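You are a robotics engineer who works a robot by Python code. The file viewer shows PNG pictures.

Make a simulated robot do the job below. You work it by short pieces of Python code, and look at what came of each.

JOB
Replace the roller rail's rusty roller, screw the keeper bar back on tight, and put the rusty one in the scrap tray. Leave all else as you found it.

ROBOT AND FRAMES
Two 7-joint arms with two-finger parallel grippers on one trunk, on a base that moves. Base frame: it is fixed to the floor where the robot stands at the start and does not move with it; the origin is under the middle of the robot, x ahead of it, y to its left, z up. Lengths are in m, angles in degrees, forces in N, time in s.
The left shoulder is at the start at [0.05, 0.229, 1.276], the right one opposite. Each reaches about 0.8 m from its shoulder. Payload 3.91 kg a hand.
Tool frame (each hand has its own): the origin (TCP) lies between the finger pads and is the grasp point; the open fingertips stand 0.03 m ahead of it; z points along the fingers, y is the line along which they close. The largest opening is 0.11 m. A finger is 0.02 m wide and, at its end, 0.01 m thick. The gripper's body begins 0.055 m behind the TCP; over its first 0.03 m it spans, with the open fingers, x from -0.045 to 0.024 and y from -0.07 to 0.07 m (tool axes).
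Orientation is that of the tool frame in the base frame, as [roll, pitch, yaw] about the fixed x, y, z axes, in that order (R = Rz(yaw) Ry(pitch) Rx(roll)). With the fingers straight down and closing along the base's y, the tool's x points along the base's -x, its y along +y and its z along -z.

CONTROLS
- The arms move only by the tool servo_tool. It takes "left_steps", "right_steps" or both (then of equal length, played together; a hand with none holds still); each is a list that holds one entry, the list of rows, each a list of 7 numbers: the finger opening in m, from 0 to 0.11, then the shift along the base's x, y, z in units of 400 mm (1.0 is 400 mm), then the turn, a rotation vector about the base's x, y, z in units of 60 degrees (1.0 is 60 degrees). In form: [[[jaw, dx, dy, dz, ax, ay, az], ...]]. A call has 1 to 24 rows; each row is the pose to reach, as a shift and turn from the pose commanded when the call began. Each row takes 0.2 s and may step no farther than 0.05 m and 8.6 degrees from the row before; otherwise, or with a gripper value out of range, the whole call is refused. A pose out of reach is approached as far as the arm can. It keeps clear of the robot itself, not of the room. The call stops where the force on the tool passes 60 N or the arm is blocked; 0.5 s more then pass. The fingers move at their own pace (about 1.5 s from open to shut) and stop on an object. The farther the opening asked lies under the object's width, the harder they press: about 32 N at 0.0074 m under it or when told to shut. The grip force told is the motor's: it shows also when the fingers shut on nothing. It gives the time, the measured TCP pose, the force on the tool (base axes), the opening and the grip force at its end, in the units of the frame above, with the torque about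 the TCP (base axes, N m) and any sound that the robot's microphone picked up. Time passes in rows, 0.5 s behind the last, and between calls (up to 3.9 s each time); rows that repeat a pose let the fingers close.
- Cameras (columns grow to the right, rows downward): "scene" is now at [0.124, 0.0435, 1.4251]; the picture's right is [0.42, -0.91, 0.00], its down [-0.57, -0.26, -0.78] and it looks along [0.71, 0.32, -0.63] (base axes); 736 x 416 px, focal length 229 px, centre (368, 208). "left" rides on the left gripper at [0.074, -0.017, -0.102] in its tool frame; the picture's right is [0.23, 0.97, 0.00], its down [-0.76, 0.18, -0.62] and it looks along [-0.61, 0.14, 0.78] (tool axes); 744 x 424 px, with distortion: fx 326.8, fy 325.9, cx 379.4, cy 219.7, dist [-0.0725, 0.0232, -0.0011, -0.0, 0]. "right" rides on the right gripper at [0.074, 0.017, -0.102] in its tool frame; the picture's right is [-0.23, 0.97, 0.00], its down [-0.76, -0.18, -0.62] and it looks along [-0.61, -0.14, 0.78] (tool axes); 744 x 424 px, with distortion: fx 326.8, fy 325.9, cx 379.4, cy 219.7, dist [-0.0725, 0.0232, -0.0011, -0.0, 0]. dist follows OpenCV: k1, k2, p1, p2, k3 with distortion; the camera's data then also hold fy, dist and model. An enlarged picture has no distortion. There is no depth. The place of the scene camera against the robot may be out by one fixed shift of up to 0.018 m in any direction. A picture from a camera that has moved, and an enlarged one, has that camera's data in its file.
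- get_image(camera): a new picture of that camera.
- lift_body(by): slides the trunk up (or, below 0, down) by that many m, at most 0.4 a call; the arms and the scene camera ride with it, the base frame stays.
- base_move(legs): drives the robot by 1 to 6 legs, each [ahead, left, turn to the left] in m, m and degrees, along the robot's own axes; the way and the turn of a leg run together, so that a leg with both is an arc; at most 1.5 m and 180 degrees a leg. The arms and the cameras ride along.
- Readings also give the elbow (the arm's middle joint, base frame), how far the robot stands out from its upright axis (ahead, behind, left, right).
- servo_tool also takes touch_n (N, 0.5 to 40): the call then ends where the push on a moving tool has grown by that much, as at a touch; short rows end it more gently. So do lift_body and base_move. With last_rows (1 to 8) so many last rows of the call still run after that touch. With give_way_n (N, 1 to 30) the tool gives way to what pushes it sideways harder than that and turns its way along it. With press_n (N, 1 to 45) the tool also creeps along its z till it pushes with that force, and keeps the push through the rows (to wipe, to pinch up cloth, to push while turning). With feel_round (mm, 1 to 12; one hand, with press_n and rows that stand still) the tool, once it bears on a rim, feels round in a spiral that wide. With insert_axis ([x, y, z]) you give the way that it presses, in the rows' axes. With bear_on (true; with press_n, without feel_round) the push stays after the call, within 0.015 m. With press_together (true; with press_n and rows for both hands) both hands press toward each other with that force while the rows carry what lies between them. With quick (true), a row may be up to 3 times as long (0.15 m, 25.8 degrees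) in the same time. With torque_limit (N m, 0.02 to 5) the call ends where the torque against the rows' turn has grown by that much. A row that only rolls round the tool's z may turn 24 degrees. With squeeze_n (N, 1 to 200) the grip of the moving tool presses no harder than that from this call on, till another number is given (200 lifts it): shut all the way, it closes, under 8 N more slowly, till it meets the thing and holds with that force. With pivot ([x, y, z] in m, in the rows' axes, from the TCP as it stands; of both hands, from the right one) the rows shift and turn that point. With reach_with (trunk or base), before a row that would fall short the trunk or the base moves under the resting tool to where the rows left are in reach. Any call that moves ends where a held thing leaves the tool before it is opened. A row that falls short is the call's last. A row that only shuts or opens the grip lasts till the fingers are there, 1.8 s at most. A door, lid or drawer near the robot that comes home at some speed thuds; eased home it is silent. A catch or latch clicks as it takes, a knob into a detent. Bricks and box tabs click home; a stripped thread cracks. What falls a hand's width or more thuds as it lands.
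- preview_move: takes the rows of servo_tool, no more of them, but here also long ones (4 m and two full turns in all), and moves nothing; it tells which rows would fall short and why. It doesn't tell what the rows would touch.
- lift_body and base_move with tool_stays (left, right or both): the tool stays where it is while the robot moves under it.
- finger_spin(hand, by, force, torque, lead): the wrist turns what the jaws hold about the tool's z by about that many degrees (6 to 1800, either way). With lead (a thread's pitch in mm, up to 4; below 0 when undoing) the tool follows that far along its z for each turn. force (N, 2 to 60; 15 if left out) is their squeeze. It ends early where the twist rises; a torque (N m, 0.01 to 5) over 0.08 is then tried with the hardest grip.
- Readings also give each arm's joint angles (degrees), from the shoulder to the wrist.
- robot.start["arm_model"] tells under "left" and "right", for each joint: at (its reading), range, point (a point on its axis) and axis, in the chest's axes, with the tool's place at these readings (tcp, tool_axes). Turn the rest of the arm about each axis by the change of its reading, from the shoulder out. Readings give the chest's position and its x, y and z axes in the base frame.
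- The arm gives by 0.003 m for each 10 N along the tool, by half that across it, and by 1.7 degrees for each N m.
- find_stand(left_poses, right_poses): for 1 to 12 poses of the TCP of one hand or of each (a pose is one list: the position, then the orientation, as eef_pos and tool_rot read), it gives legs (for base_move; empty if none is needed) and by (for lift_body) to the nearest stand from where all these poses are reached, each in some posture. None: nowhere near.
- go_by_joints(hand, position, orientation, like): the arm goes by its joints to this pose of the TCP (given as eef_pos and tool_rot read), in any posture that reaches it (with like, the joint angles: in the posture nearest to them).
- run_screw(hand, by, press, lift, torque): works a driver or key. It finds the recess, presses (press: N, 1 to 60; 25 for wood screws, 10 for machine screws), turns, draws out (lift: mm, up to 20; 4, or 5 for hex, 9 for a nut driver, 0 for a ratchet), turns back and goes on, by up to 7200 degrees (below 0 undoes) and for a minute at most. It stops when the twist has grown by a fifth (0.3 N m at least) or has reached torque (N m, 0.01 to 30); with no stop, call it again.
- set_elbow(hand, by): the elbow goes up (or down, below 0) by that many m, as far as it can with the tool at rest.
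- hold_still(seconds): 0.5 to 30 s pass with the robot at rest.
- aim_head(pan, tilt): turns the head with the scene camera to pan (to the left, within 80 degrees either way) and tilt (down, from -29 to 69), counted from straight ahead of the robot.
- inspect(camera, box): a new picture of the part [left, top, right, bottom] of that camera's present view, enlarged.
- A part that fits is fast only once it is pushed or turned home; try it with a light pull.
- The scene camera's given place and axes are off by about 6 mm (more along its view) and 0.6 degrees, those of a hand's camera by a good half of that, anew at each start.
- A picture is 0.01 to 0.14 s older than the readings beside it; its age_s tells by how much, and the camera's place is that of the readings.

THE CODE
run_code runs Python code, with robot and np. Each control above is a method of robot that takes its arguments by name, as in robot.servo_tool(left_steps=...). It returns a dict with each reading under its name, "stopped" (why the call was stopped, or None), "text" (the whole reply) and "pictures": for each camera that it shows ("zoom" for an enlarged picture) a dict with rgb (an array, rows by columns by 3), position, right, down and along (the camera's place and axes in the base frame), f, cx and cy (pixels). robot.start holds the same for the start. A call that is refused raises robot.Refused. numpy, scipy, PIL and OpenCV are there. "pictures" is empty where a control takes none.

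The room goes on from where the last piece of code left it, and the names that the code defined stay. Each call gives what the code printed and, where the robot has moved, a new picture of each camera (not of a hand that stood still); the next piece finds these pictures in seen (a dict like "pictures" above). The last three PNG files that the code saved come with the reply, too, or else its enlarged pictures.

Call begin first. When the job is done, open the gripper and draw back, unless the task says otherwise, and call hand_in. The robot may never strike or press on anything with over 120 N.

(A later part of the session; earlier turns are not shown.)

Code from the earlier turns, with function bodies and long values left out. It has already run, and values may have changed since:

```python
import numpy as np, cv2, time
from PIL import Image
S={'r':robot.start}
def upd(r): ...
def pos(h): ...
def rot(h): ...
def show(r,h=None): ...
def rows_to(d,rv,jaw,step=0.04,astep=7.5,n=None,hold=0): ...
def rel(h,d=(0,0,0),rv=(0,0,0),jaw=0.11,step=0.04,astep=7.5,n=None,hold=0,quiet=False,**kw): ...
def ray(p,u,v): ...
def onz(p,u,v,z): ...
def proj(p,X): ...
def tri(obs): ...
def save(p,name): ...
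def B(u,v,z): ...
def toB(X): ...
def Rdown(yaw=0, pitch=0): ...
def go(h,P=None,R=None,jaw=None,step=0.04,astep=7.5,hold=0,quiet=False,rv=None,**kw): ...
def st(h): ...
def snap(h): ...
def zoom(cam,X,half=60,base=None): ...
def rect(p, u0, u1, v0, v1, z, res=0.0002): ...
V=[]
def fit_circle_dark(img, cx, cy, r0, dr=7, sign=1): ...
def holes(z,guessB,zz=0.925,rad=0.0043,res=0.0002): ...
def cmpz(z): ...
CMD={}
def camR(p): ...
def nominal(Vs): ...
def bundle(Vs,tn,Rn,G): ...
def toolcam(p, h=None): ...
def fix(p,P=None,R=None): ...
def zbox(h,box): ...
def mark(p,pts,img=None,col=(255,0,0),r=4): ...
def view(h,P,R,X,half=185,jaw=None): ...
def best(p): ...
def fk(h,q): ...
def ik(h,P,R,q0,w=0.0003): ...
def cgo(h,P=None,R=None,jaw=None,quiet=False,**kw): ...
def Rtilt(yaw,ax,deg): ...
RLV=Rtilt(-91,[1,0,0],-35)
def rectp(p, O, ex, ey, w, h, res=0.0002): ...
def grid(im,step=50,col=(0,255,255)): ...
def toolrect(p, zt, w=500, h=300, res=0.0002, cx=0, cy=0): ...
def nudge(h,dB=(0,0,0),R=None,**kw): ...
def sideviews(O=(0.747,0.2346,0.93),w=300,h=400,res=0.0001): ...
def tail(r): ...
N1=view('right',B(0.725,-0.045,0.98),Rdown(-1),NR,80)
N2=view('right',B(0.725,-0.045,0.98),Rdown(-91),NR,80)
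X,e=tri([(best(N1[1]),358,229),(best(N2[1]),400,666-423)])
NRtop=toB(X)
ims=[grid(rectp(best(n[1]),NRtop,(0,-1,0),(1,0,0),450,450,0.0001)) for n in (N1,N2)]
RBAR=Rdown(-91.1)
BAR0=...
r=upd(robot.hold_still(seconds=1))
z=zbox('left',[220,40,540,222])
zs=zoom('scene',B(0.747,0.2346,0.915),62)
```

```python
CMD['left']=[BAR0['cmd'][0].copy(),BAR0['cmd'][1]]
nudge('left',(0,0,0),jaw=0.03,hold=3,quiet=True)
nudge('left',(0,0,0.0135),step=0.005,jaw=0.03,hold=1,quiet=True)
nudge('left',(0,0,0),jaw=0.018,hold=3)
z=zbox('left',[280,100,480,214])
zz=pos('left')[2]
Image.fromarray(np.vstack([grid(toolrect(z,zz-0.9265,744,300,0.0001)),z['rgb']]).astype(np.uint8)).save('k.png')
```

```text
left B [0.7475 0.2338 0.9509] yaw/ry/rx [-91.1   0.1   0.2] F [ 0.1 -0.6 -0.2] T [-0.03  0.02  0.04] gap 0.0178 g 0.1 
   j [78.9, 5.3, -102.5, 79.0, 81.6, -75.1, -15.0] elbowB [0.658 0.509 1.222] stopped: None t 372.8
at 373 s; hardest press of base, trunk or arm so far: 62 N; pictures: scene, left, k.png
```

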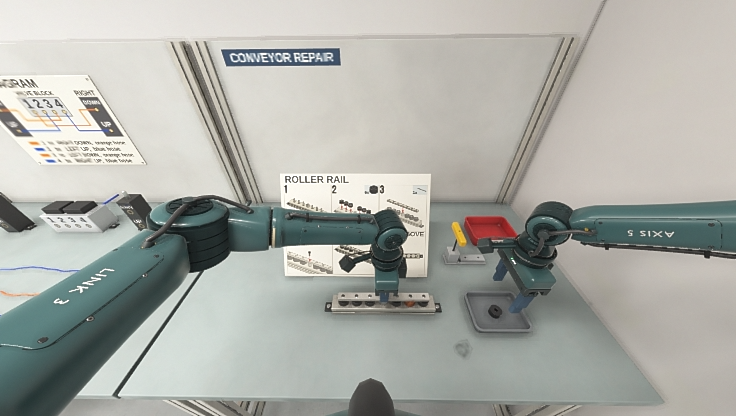

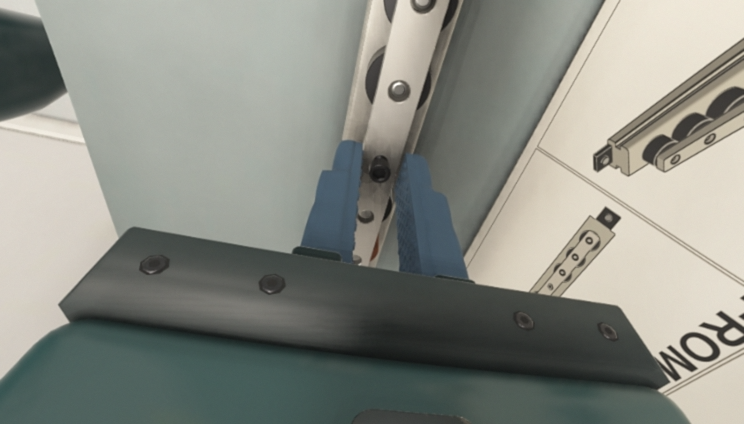

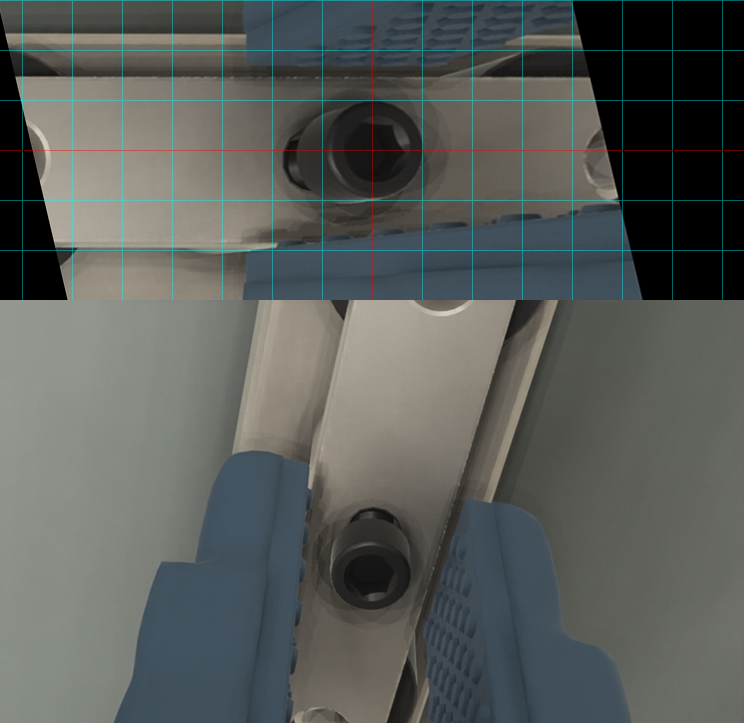

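```python
nudge('left',(0,0,-0.001),hold=1,quiet=True)
r=cgo('left',jaw=0.0,hold=3,squeeze_n=20)
r=upd(robot.hold_still(seconds=1)); print(toB(r['left_mean force']))
SCR0=dict(cmd=(CMD['left'][0].copy(),CMD['left'][1]),read=(pos('left').copy(),rot('left')),img=snap('left'),z=zbox('left',[220,0,540,182]),z2=zbox('left',[280,100,480,214]))
r=nudge('left',(0,0,0.006),step=0.001,touch_n=4)
r=upd(robot.hold_still(seconds=1)); print(toB(r['left_mean force']))
z=zbox('left',[280,100,480,214])
Image.fromarray(np.vstack([SCR0['z2']['rgb'],z['rgb']]).astype(np.uint8)).save('k.png')
```

```text
left B [0.7481 0.2346 0.949 ] yaw/ry/rx [-91.1   0.1   0.2] F [ 0.4  0.2 -0.1] T [ 0.02  0.02 -0.01] gap 0.0089 g 19.2 
   j [78.8, 5.3, -102.5, 78.9, 81.5, -75.0, -15.0] elbowB [0.66  0.511 1.223] stopped: None t 374.9
[ 0.008   0.2008 -0.08  ]
left B [0.7477 0.2336 0.9566] yaw/ry/rx [-91.1   0.1   0.2] F [ 0.2 -0.3 -0.1] T [ 0.02 -0.02  0.01] gap 0.0089 g 19.2 
   j [79.4, 5.4, -102.0, 79.3, 81.9, -75.6, -14.9] elbowB [0.659 0.507 1.225] stopped: None t 377.7
[-0.309  -0.3302  0.18  ]
at 379 s; hardest press of base, trunk or arm so far: 62 N; pictures: scene, left, k.png
```

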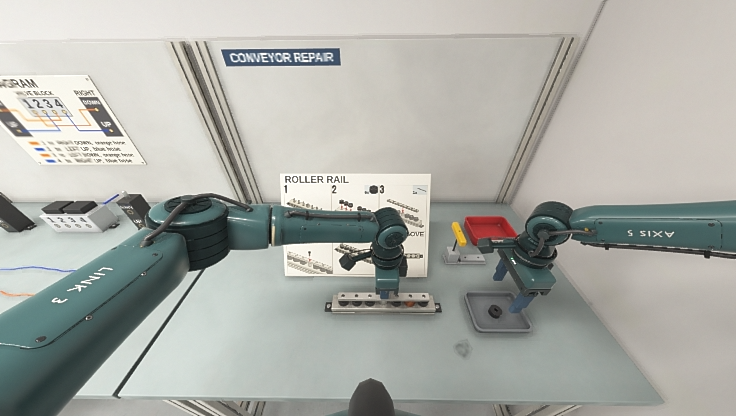

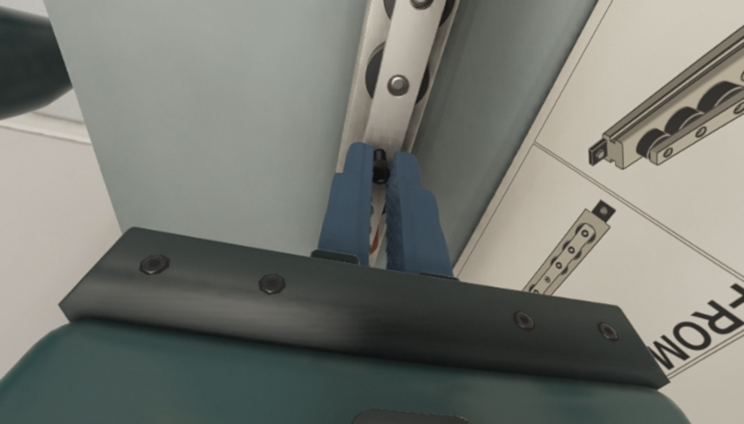

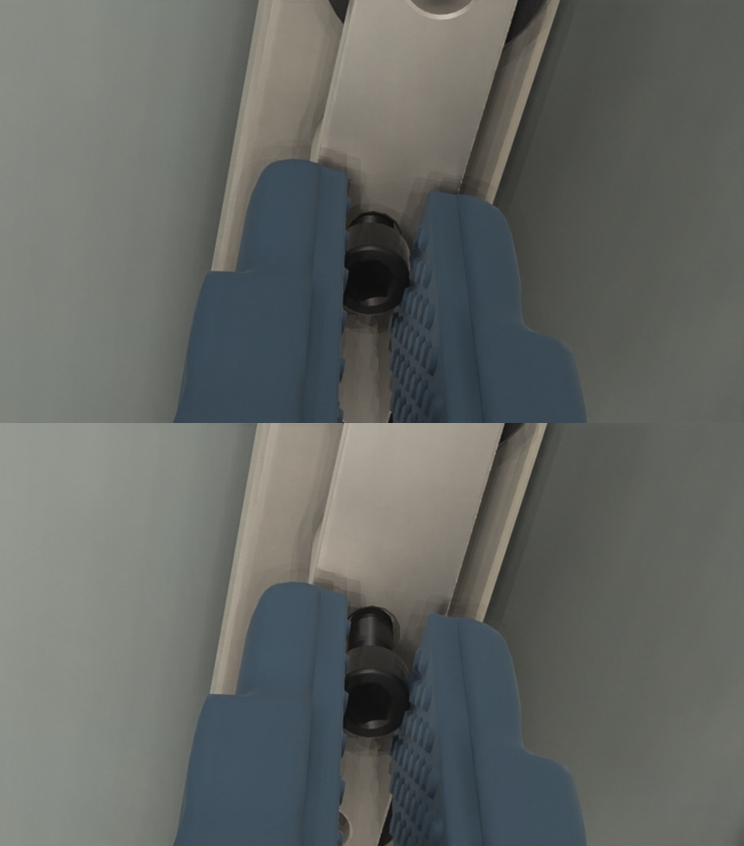

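```python
r=nudge('left',(0,0,0.02),step=0.004,touch_n=4)
SCR1=dict(z2=zbox('left',[280,100,480,214]),z=zbox('left',[220,0,540,182]))
cgo('left',B(0.747,0.2346,1.02),step=0.02,quiet=True)
cgo('left',B(0.745,0.44,1.03),Rdown(-91),step=0.03,quiet=True)
cgo('left',B(0.745,0.42,1.0),RLV,astep=5,hold=2)
cgo('right',B(0.73,-0.045,1.02),quiet=True)
cgo('right',B(0.747,0.2346,1.02),Rdown(-91.1),jaw=0.04,quiet=True)
cgo('right',B(0.747,0.2346,0.975),hold=3)
z=zbox('right',[220,40,540,222])
Image.fromarray(np.vstack([SCR1['z2']['rgb'],grid(toolrect(z,pos('right')[2]-0.9157,744,300,0.00015))]).astype(np.uint8)).save('k.png')
```

```text
left B [0.7473 0.234  0.9757] yaw/ry/rx [-91.1   0.1   0.2] F [0.1 0.5 0.2] T [ 0.01 -0.01 -0.01] gap 0.0089 g 19.4 
   j [81.1, 6.1, -100.6, 81.0, 83.0, -77.5, -14.5] elbowB [0.662 0.511 1.233] stopped: None t 380.4
left B [0.7468 0.4189 1.    ] yaw/ry/rx [-91.2  -0.1 -35. ] F [-0.1  0.1 -0.1] T [-0.03 -0.01 -0.01] gap 0.0089 g 18.9 
   j [71.8, 54.5, -89.8, 103.1, 103.4, -53.1, -52.6] elbowB [0.542 0.741 1.223] stopped: None t 385.4
right B [0.7481 0.2354 0.9781] yaw/ry/rx [-90.9  -0.    0.1] F [0.8 0.1 0.5] T [ 0.02 -0.01  0.01] gap 0.0405 g 0.1 
   j [92.9, 15.6, -115.2, 91.8, -87.6, 65.6, -14.2] elbowB [ 0.661 -0.024  1.293] stopped: None t 390.1
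at 390 s; hardest press of base, trunk or arm so far: 62 N; pictures: scene, right, left, k.png
```

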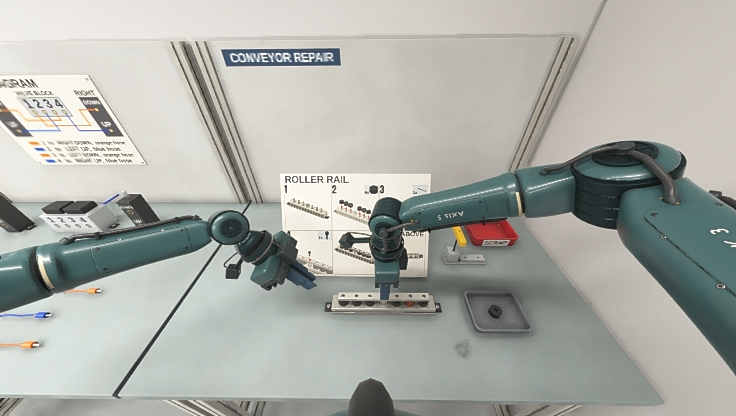

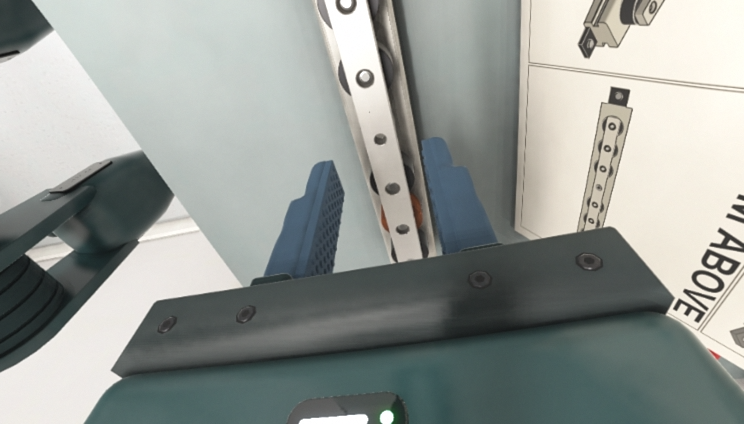

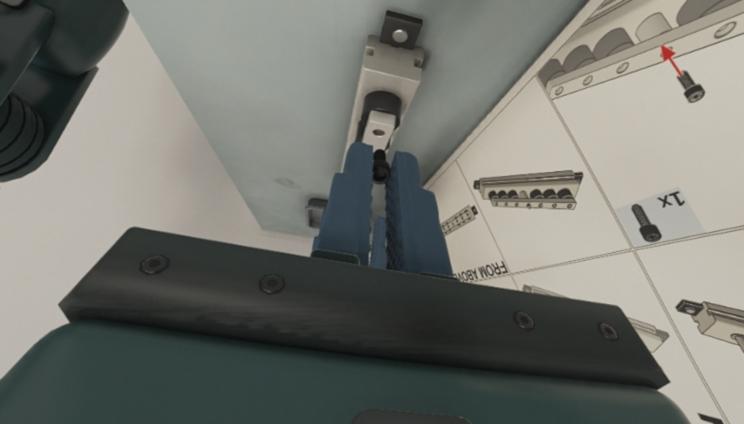

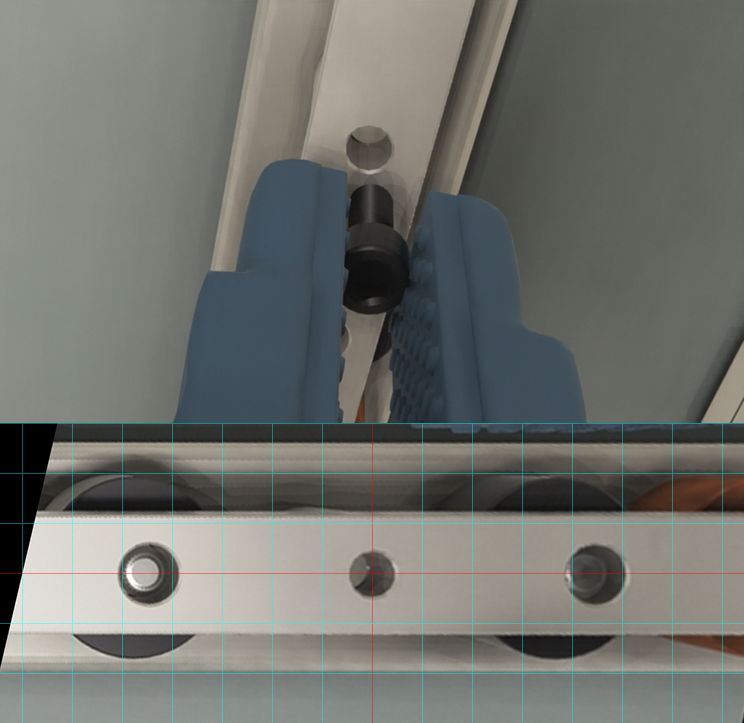

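```python
nudge('left',(-0.07,0,0),quiet=True)
nudge('right',(0,0,-0.02),jaw=0.03,quiet=True)
nudge('right',(0,0,-0.0195),step=0.006,hold=3,touch_n=5)
z=zbox('right',[220,0,540,182])
im1=grid(toolrect(z,pos('right')[2]-0.9157,744,300,0.00015,cx=0.02))
Image.fromarray(im1).save('k.png')
```

```text
right B [0.7476 0.2357 0.938 ] yaw/ry/rx [-90.9  -0.    0.1] F [-0.5 -0.   0.4] T [-0.02 -0.02  0.03] gap 0.0303 g 0.0 
   j [89.7, 13.4, -119.0, 88.6, -89.4, 61.0, -14.1] elbowB [ 0.661 -0.011  1.273] stopped: None t 393.5
at 394 s; hardest press of base, trunk or arm so far: 62 N; pictures: scene, right, left, k.png
```

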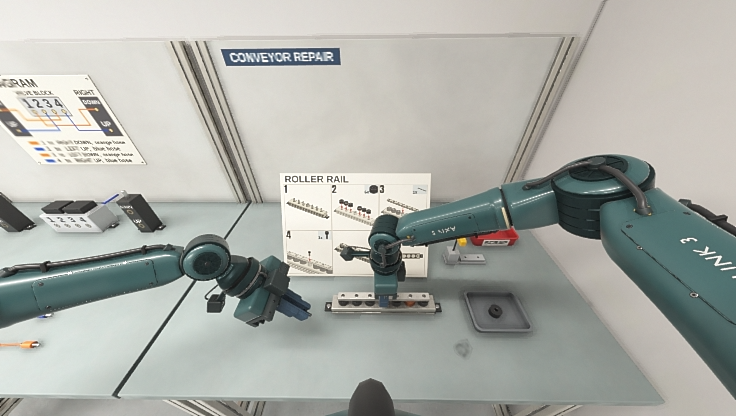

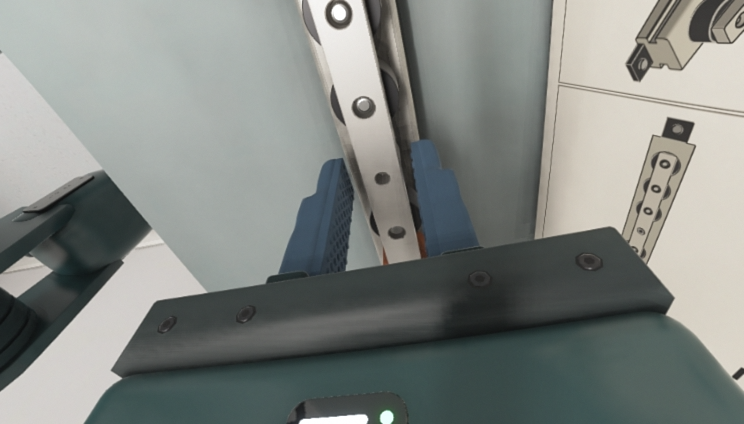

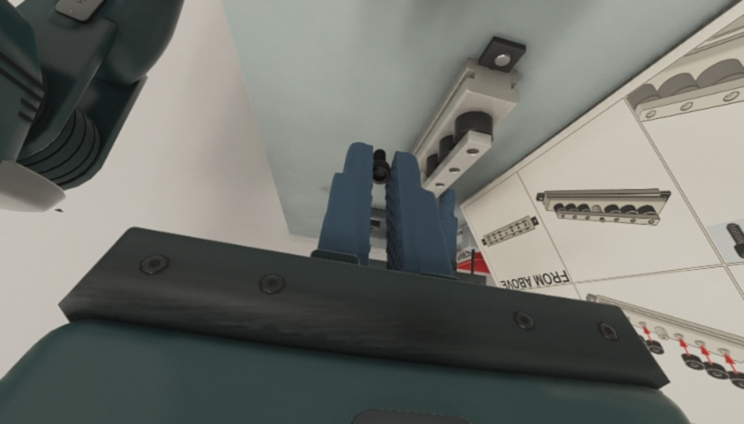

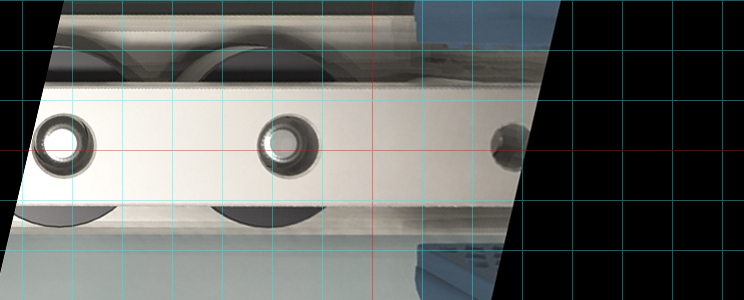

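```python
nudge('right',(0.0005,-0.0005,-0.0005),jaw=0.022,hold=2,quiet=True)
r=cgo('right',jaw=0.0,hold=3)
r=upd(robot.hold_still(seconds=1)); print(toB(r['right_mean force']))
BAR0=dict(cmd=(CMD['right'][0].copy(),CMD['right'][1]),read=(pos('right').copy(),rot('right')),img=snap('right'),z=zbox('right',[220,0,540,182]),zs=zoom('scene',B(0.747,0.2346,0.915),62))
r=nudge('right',(0,0,0.006),step=0.001,touch_n=8)
r=upd(robot.hold_still(seconds=1)); print(toB(r['right_mean force']))
z=zbox('right',[220,0,540,182])
zs=zoom('scene',B(0.747,0.2346,0.915),62)
Image.fromarray(np.vstack([BAR0['z']['rgb'][:,:736],z['rgb'][:,:736],zs['rgb']]).astype(np.uint8)).save('k.png')
```

```text
right B [0.7477 0.2355 0.9375] yaw/ry/rx [-90.9   0.1   0.1] F [-2.8 -0.2  0.1] T [0.   0.   0.04] gap 0.0177 g 32.3 
   j [89.6, 13.3, -119.0, 88.2, -89.2, 61.0, -14.5] elbowB [ 0.661 -0.011  1.273] stopped: None t 395.7
[-2.4584 -0.3917  0.22  ]
right B [0.7477 0.2355 0.9375] yaw/ry/rx [-90.9   0.1   0.1] F [-0.4  0.5 -0.3] T [-0.    0.04  0.02] gap 0.0177 g 32.0 
   j [89.6, 13.3, -118.9, 88.3, -89.4, 61.0, -14.3] elbowB [ 0.661 -0.011  1.273] stopped: stopped in row 5 (right hand): the force on the tool changed by as much as was asked; the commanded pose now lies on the row's line, as far along as the tool got t 398.2
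[-0.5775  0.2023 -0.08  ]
at 399 s; hardest press of base, trunk or arm so far: 62 N; pictures: scene, right, k.png
```

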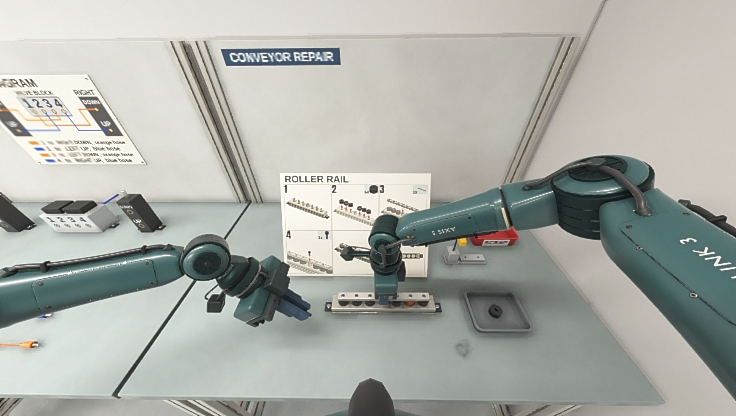

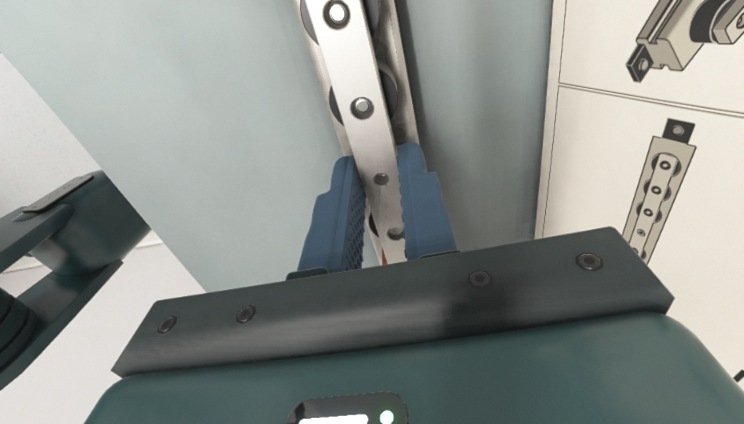

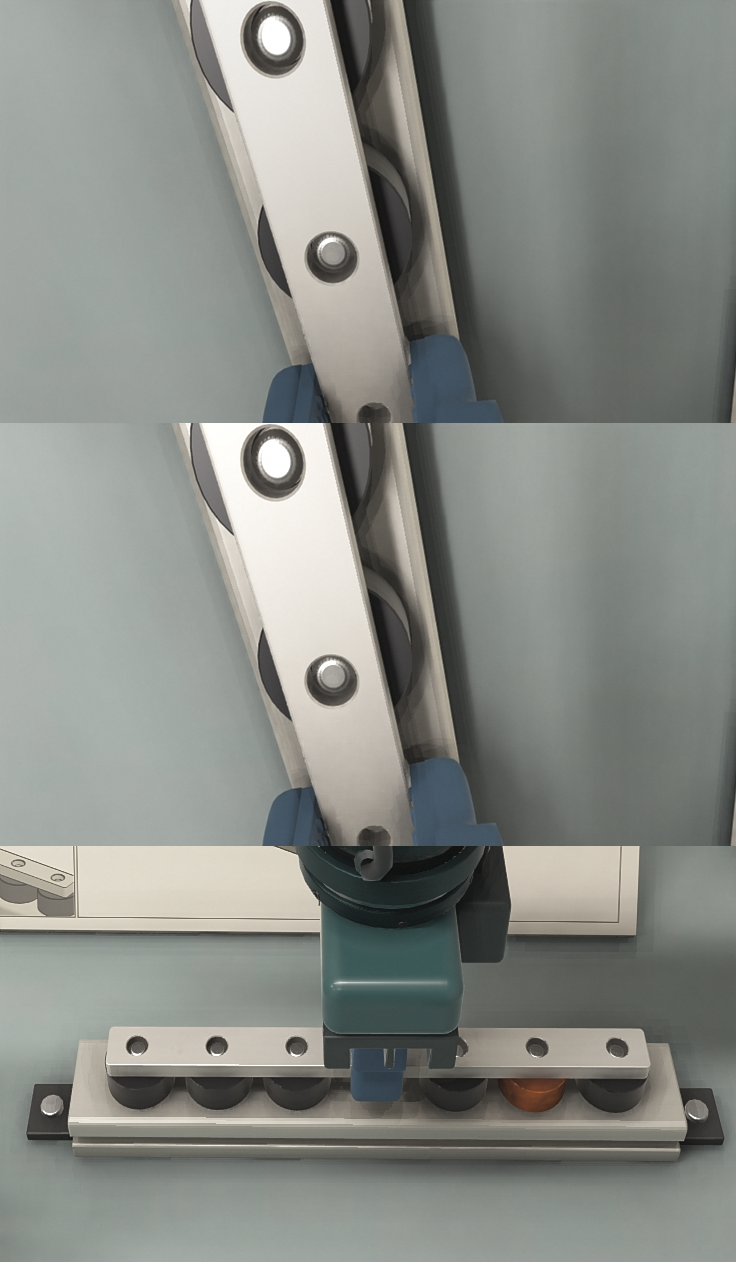

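```python
r=nudge('right',(0,0,0.010),step=0.001,touch_n=18)
print(tail(r))
r=upd(robot.hold_still(seconds=1)); print(toB(r['right_mean force']))
z=zbox('right',[220,0,540,182])
zs=zoom('scene',B(0.747,0.2346,0.915),62)
Image.fromarray(np.vstack([z['rgb'][:,:736],zs['rgb']]).astype(np.uint8)).save('k.png')
```

```text
right B [0.7477 0.2353 0.9375] yaw/ry/rx [-90.9   0.2   0.3] F [-0.5  3.6  0. ] T [0.05 0.09 0.03] gap 0.0177 g 32.7 
   j [89.4, 13.7, -118.7, 88.4, -89.4, 60.8, -14.6] elbowB [ 0.663 -0.015  1.271] stopped: stopped in row 10 (right hand): the force on the tool changed by as much as was asked; the commanded pose now lies on the row's line, as far along as the tool got t 401.8
stops so far: 1 | stopped in row 10 (right hand): the force on the tool changed by as much as was asked; the commanded pose now lies on the row's line, as far along as the tool got
[-0.5359  3.0846  0.01  ]
at 403 s; hardest press of base, trunk or arm so far: 62 N; pictures: scene, k.png
```

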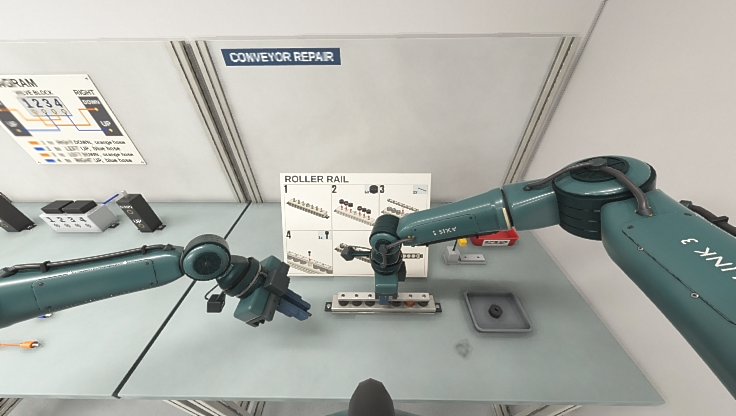

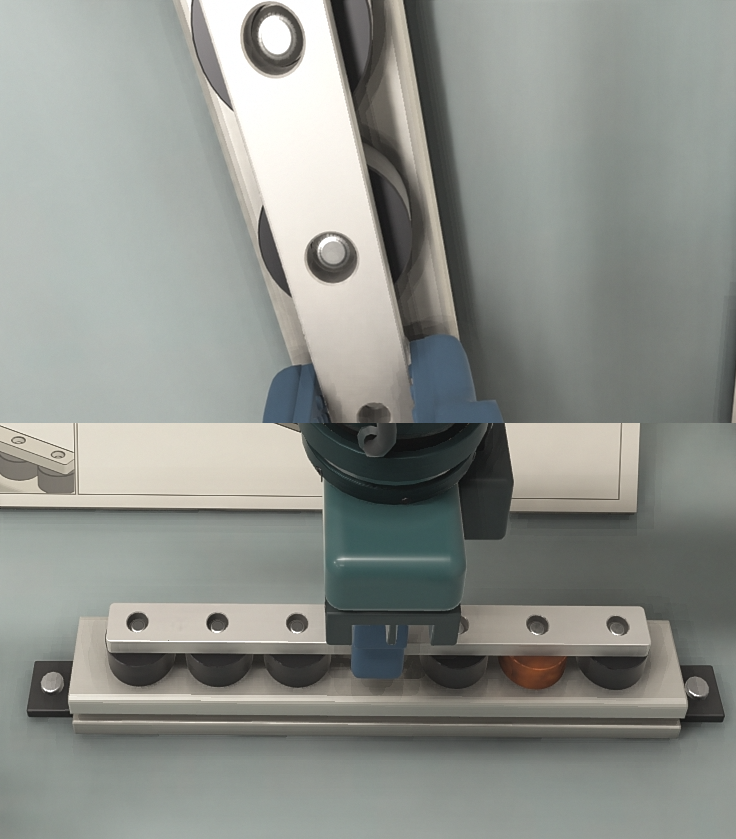

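```python
CMD['right']=[BAR0['cmd'][0].copy(),BAR0['cmd'][1]]
nudge('right',(0,0,0),jaw=0.03,hold=3)
# front face of the bar from the earlier oblique view, and from the left camera now
zl=fix(zoom('left',B(0.74,0.30,0.905),62))
pf=best(V[-1][1])
ims=[grid(rectp(pf,(0.747-0.0091,0.2346,0.9057),(0,-1,0),(0,0,1),900,400,0.0001)),grid(rectp(zl,(0.749,0.2346+0.114,0.9057),(1,0,0),(0,0,1),500,400,0.0001))]
Image.fromarray(np.hstack(ims)).save('k.png')
```

```text
right B [0.7463 0.2344 0.9416] yaw/ry/rx [-91.    0.1  -0.2] F [-0.4 -0.8 -0.6] T [-0.   -0.01 -0.02] gap 0.0299 g 0.1 
   j [89.9, 13.6, -118.7, 88.7, -89.3, 61.4, -14.3] elbowB [ 0.662 -0.014  1.274] stopped: None t 404.6
at 405 s; hardest press of base, trunk or arm so far: 62 N; pictures: scene, right, k.png
```

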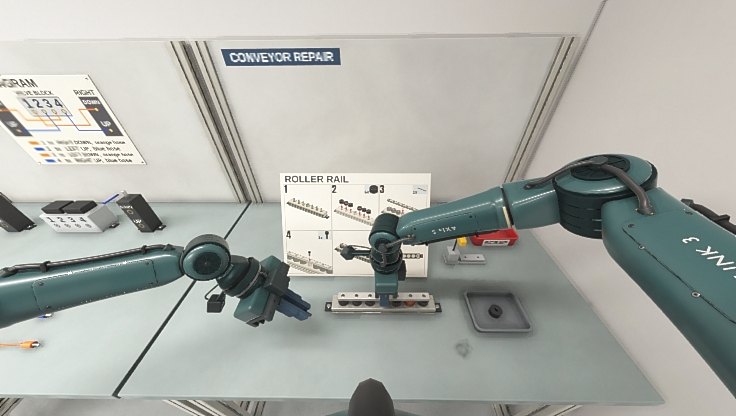

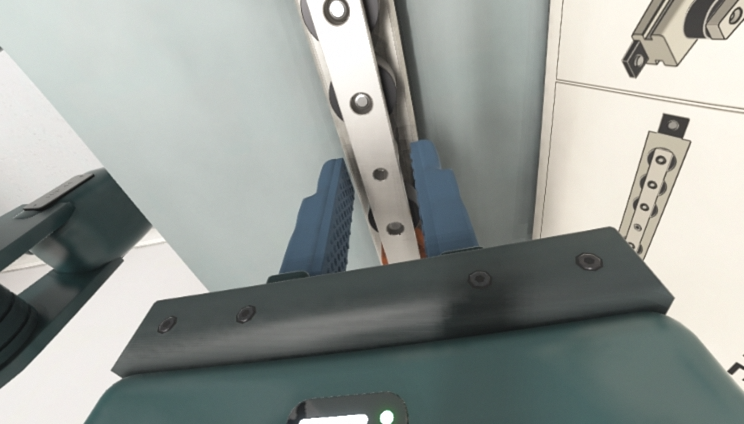

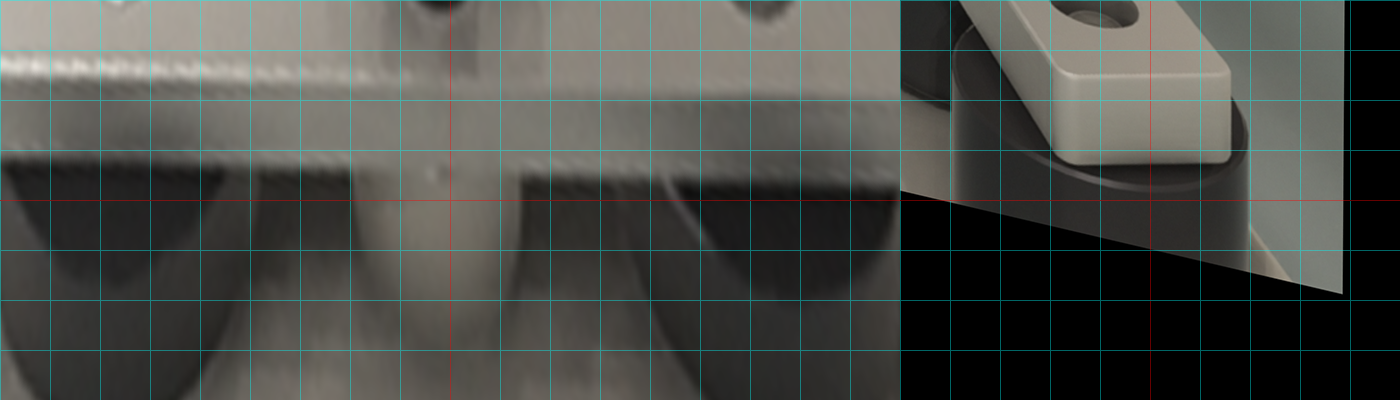

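```python
CMD['right'][0]=pos('right').copy()
nudge('right',(0.0005,0,-0.0007),jaw=0.022,hold=2,quiet=True)
r=cgo('right',jaw=0.0,hold=3)
r=upd(robot.hold_still(seconds=1)); print(toB(r['right_mean force']))
BAR0=dict(cmd=(CMD['right'][0].copy(),CMD['right'][1]),read=(pos('right').copy(),rot('right')),img=snap('right'),z=zbox('right',[220,0,540,182]),zs=zoom('scene',B(0.747,0.2346,0.915),62))
r=nudge('right',(0,0,0.006),step=0.001,touch_n=8)
r=upd(robot.hold_still(seconds=1)); print(toB(r['right_mean force']))
z=zbox('right',[220,0,540,182])
zs=zoom('scene',B(0.747,0.2346,0.915),62)
Image.fromarray(np.vstack([BAR0['z']['rgb'][:,:736],z['rgb'][:,:736],zs['rgb']]).astype(np.uint8)).save('k.png')
```

```text
right B [0.7489 0.2357 0.9399] yaw/ry/rx [-91.    0.2  -0.2] F [-1.2 -0.  -0.5] T [-0.02 -0.01  0.01] gap 0.0177 g 31.8 
   j [89.8, 13.5, -118.6, 88.5, -89.2, 61.5, -14.5] elbowB [ 0.662 -0.014  1.274] stopped: None t 406.8
[-1.1057 -0.1072  0.4   ]
right B [0.7487 0.2349 0.9451] yaw/ry/rx [-91.    0.1  -0.2] F [ 0.2 -0.2 -0.9] T [0.02 0.03 0.02] gap 0.0177 g 32.5 
   j [90.5, 13.8, -118.3, 89.1, -88.9, 61.9, -14.4] elbowB [ 0.66  -0.014  1.276] stopped: None t 409.7
[-0.0243  0.1145 -0.98  ]
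at 411 s; hardest press of base, trunk or arm so far: 62 N; pictures: scene, right, k.png
```

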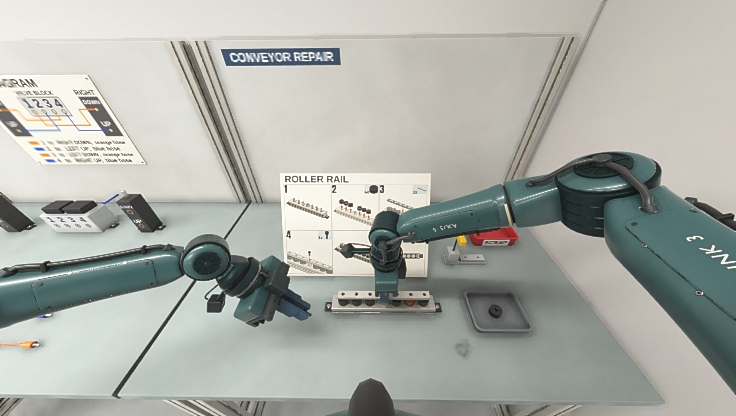

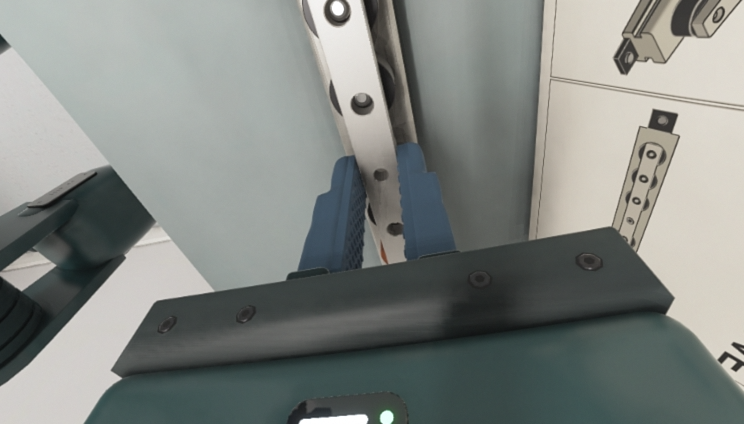

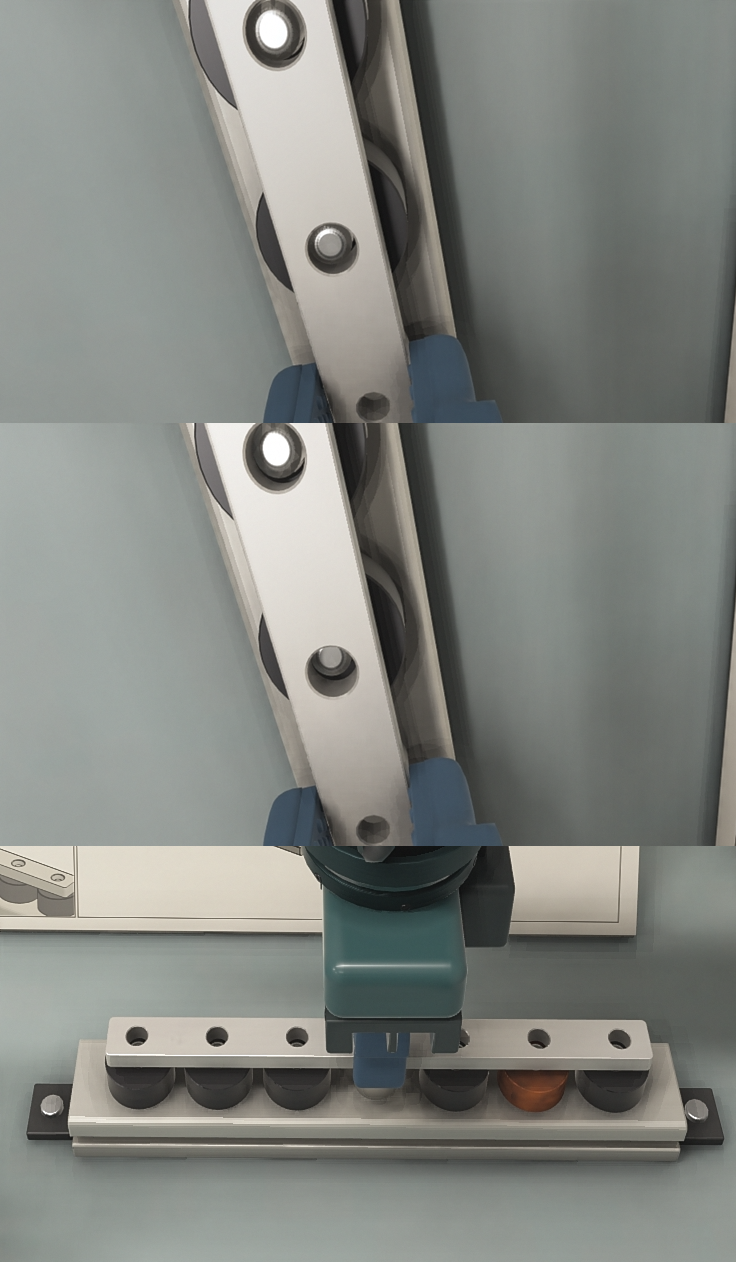

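```python
r=nudge('right',(0,0,0.006),step=0.002,touch_n=6,hold=1)
BAR1=dict(cmd=(CMD['right'][0].copy(),CMD['right'][1]),read=(pos('right').copy(),rot('right')),z=zbox('right',[220,0,540,182]))
r=nudge('right',(0,0,0.025),step=0.008,quiet=True)
r=nudge('right',(-0.085,0,0),step=0.015,quiet=True)
r=nudge('right',(0,0,-0.068),step=0.012,touch_n=4)
if not r['stopped']: r=nudge('right',(0,0,-0.022),step=0.001,touch_n=3)
print(tail(r))
BARB=dict(cmd=(CMD['right'][0].copy(),CMD['right'][1]),read=(pos('right').copy(),rot('right')),z=zbox('right',[220,0,540,182]))
```

```text
right B [0.7486 0.2361 0.954 ] yaw/ry/rx [-91.    0.1  -0.2] F [-0.2 -0.6 -1.3] T [ 0.04 -0.01  0.01] gap 0.0177 g 31.5 
   j [91.1, 14.0, -117.8, 89.6, -88.4, 62.6, -14.3] elbowB [ 0.662 -0.016  1.281] stopped: None t 411.9
right B [0.6629 0.2344 0.9099] yaw/ry/rx [-91.    0.2  -0.2] F [ 0.1  0.8 -1. ] T [-0.    0.04  0.01] gap 0.0177 g 31.9 
   j [87.6, 14.1, -123.2, 103.7, -101.4, 58.0, 4.3] elbowB [ 0.657 -0.019  1.26 ] stopped: None t 418.0
right B [0.6639 0.2362 0.8934] yaw/ry/rx [-91.    0.1  -0.2] F [-1.1 -0.2 -1. ] T [ 0.01 -0.01  0.02] gap 0.0177 g 31.9 
   j [85.6, 13.4, -124.0, 101.5, -102.7, 57.0, 3.9] elbowB [ 0.658 -0.015  1.252] stopped: stopped in row 21 (right hand): the force on the tool changed by as much as was asked; the commanded pose now lies on the row's line, as far along as the tool got t 422.7
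stops so far: 1 | stopped in row 21 (right hand): the force on the tool changed by as much as was asked; the commanded pose now lies on the row's line, as far along as the tool got
at 423 s; hardest press of base, trunk or arm so far: 62 N; pictures: scene, right, 467_zoom.png, 472_zoom.png
```

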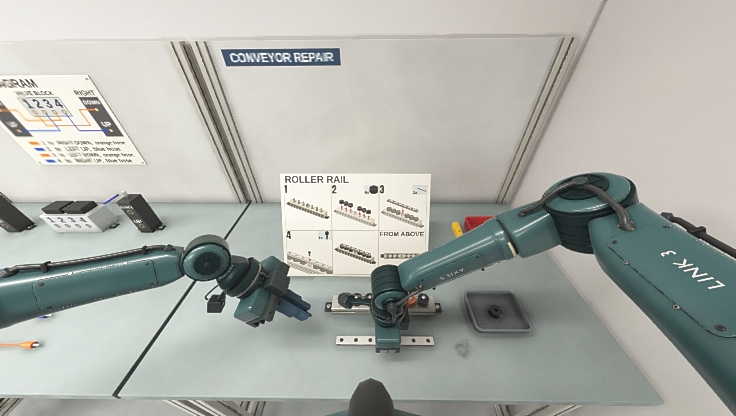

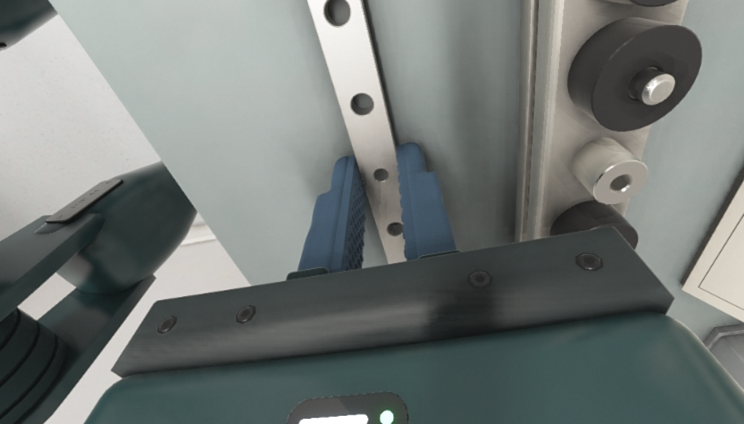

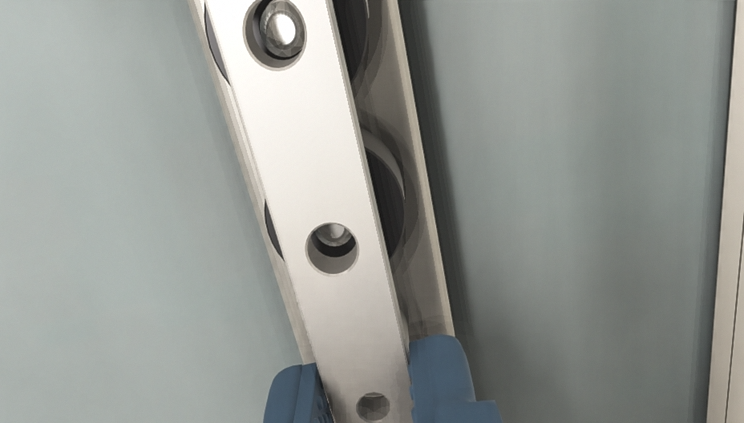

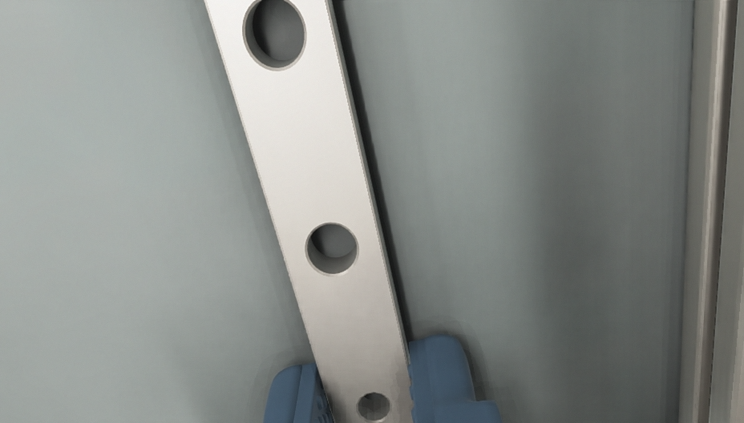

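```python
cgo('right',jaw=0.045,hold=3,quiet=True)
nudge('right',(0,0,0.075),step=0.02,quiet=True)
PIN=np.array([0.7457,0.1674,0.9145])
cgo('right',B(0.7457,0.1674,0.97),Rdown(-91.1),jaw=0.05,hold=3)
z=zbox('right',[260,60,500,197]); P1=z
Image.fromarray(np.vstack([z['rgb'],grid(toolrect(z,pos('right')[2]-0.906,744,450,0.0001))]).astype(np.uint8)).save('k.png')
```

```text
right B [0.7453 0.166  0.9699] yaw/ry/rx [-91.    0.2  -0.2] F [ 0.6  0.3 -0.2] T [-0.   -0.01 -0.02] gap 0.0497 g 0.1 
   j [95.2, 25.8, -120.2, 98.3, -89.0, 61.9, -18.3] elbowB [ 0.641 -0.079  1.302] stopped: None t 427.3
at 427 s; hardest press of base, trunk or arm so far: 62 N; pictures: scene, right, k.png
```

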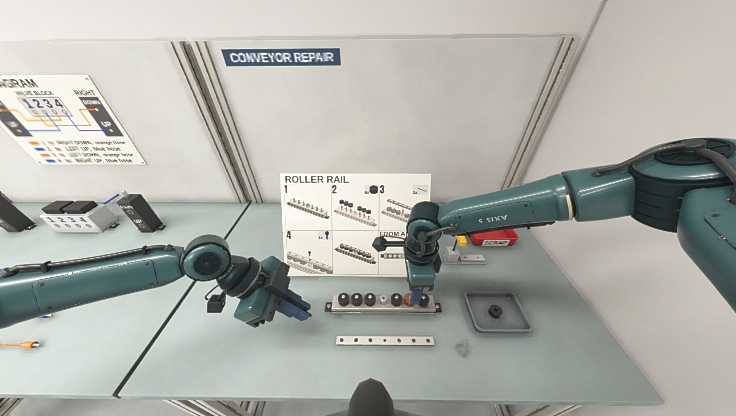

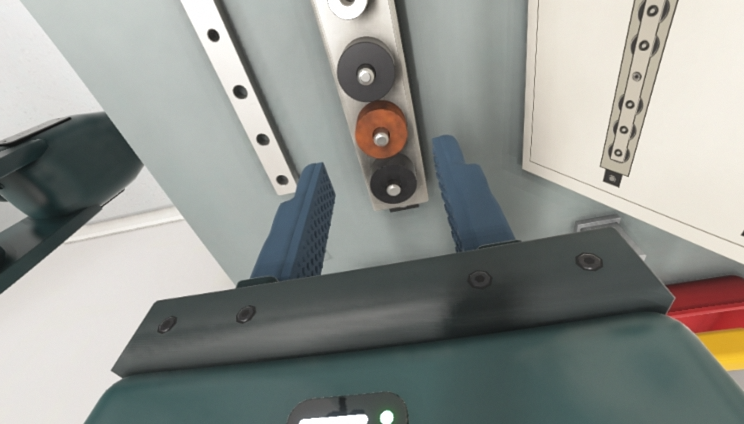

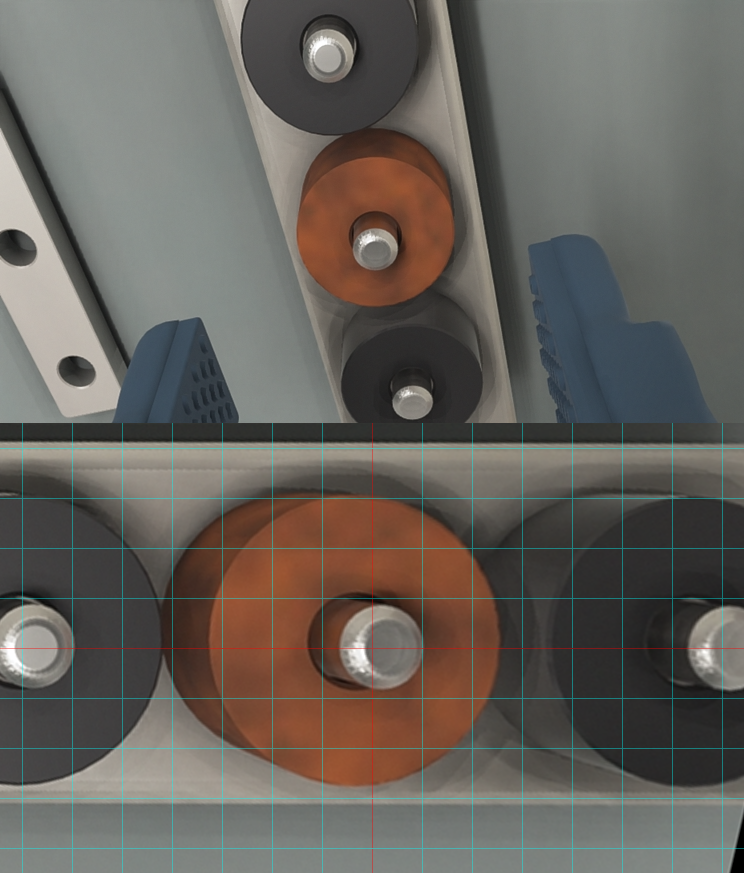

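```python
nudge('right',(0.0008,0.0017,-0.025),jaw=0.042,quiet=True)
nudge('right',(0,0,-0.0205),step=0.006,hold=3,touch_n=5)
z=zbox('right',[260,90,500,227]); P2=z
Image.fromarray(np.vstack([grid(toolrect(z,pos('right')[2]-0.906,744,450,0.0001))]).astype(np.uint8)).save('k.png')
```

```text
right B [0.7463 0.1673 0.9242] yaw/ry/rx [-90.8  -0.    0.2] F [-0.6 -0.4  0.6] T [-0.01  0.    0.01] gap 0.0417 g 0.0 
   j [89.7, 23.8, -121.8, 94.0, -92.7, 58.0, -18.2] elbowB [ 0.645 -0.067  1.274] stopped: None t 429.7
at 430 s; hardest press of base, trunk or arm so far: 62 N; pictures: scene, right, k.png
```

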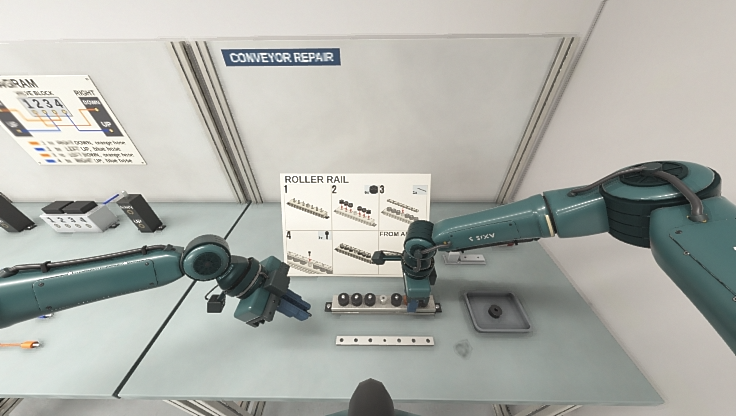

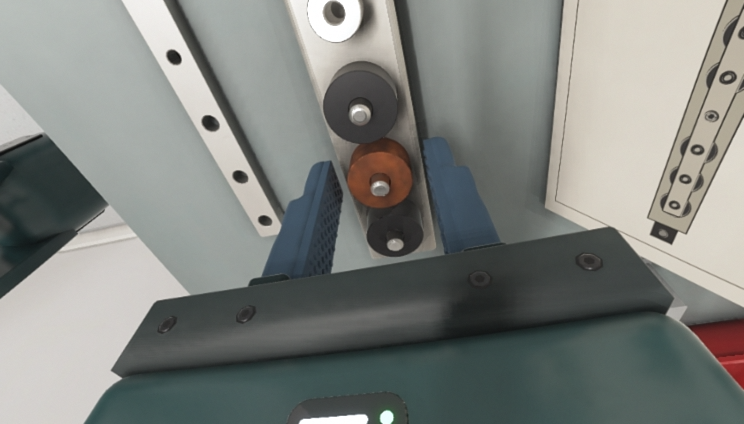

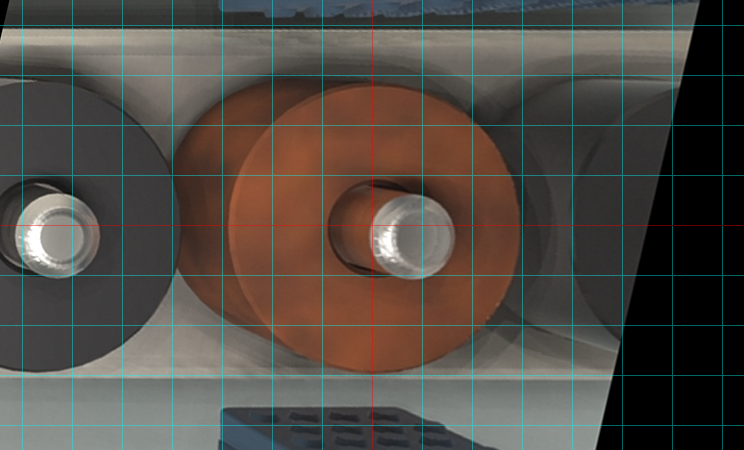

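```python
nudge('right',(-0.0002,0,0),jaw=0.034,hold=1,quiet=True)
r=cgo('right',jaw=0.0,hold=3,squeeze_n=22)
r=upd(robot.hold_still(seconds=1)); print(toB(r['right_mean force']))
RO0=dict(cmd=(CMD['right'][0].copy(),CMD['right'][1]),read=(pos('right').copy(),rot('right')),z=zbox('right',[220,20,540,202]),z2=zbox('right',[260,90,500,227]))
r=nudge('right',(0,0,0.012),step=0.002,touch_n=8)
if not r['stopped']:
    r=nudge('right',(0,0,0.016),step=0.004,touch_n=8,hold=2)
    RO1=dict(cmd=(CMD['right'][0].copy(),CMD['right'][1]),read=(pos('right').copy(),rot('right')),z=zbox('right',[220,20,540,202]))
    r=nudge('right',(0,0,0.03),step=0.01,hold=2)
    RO2=dict(cmd=(CMD['right'][0].copy(),CMD['right'][1]),read=(pos('right').copy(),rot('right')),z=zbox('right',[220,20,540,202]))
    Image.fromarray(np.vstack([RO0['z']['rgb'],RO1['z']['rgb'],RO2['z']['rgb']]).astype(np.uint8)).save('k.png')
```

```text
right B [0.7471 0.1674 0.9256] yaw/ry/rx [-90.8  -0.    0.2] F [-0.8 -0.1 -0.6] T [-0.02 -0.03 -0.01] gap 0.0284 g 21.2 
   j [89.8, 23.8, -121.8, 94.1, -92.7, 58.0, -18.1] elbowB [ 0.645 -0.067  1.276] stopped: None t 431.9
[-0.1224  0.3504  0.13  ]
right B [0.7464 0.1683 0.9357] yaw/ry/rx [-90.8   0.1   0.3] F [-0.3  0.2 -0.1] T [0.02 0.01 0.03] gap 0.0284 g 21.4 
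   j [91.0, 24.4, -121.2, 95.3, -91.9, 59.1, -18.1] elbowB [ 0.64  -0.072  1.282] stopped: None t 434.7
right B [0.7457 0.1688 0.9518] yaw/ry/rx [-90.8   0.1   0.3] F [ 0.8  0.7 -0.7] T [-0.    0.04  0.  ] gap 0.0284 g 21.1 
   j [92.7, 25.1, -120.3, 96.8, -90.9, 60.5, -17.9] elbowB [ 0.643 -0.075  1.291] stopped: None t 436.3
right B [0.745  0.1662 0.9814] yaw/ry/rx [-90.8   0.1   0.2] F [ 0.2  0.1 -1.9] T [ 0.01 -0.    0.02] gap 0.0284 g 21.0 
   j [95.8, 26.5, -118.6, 99.2, -88.6, 63.3, -18.2] elbowB [ 0.636 -0.082  1.305] stopped: None t 437.6
at 438 s; hardest press of base, trunk or arm so far: 62 N; pictures: scene, right, k.png
```

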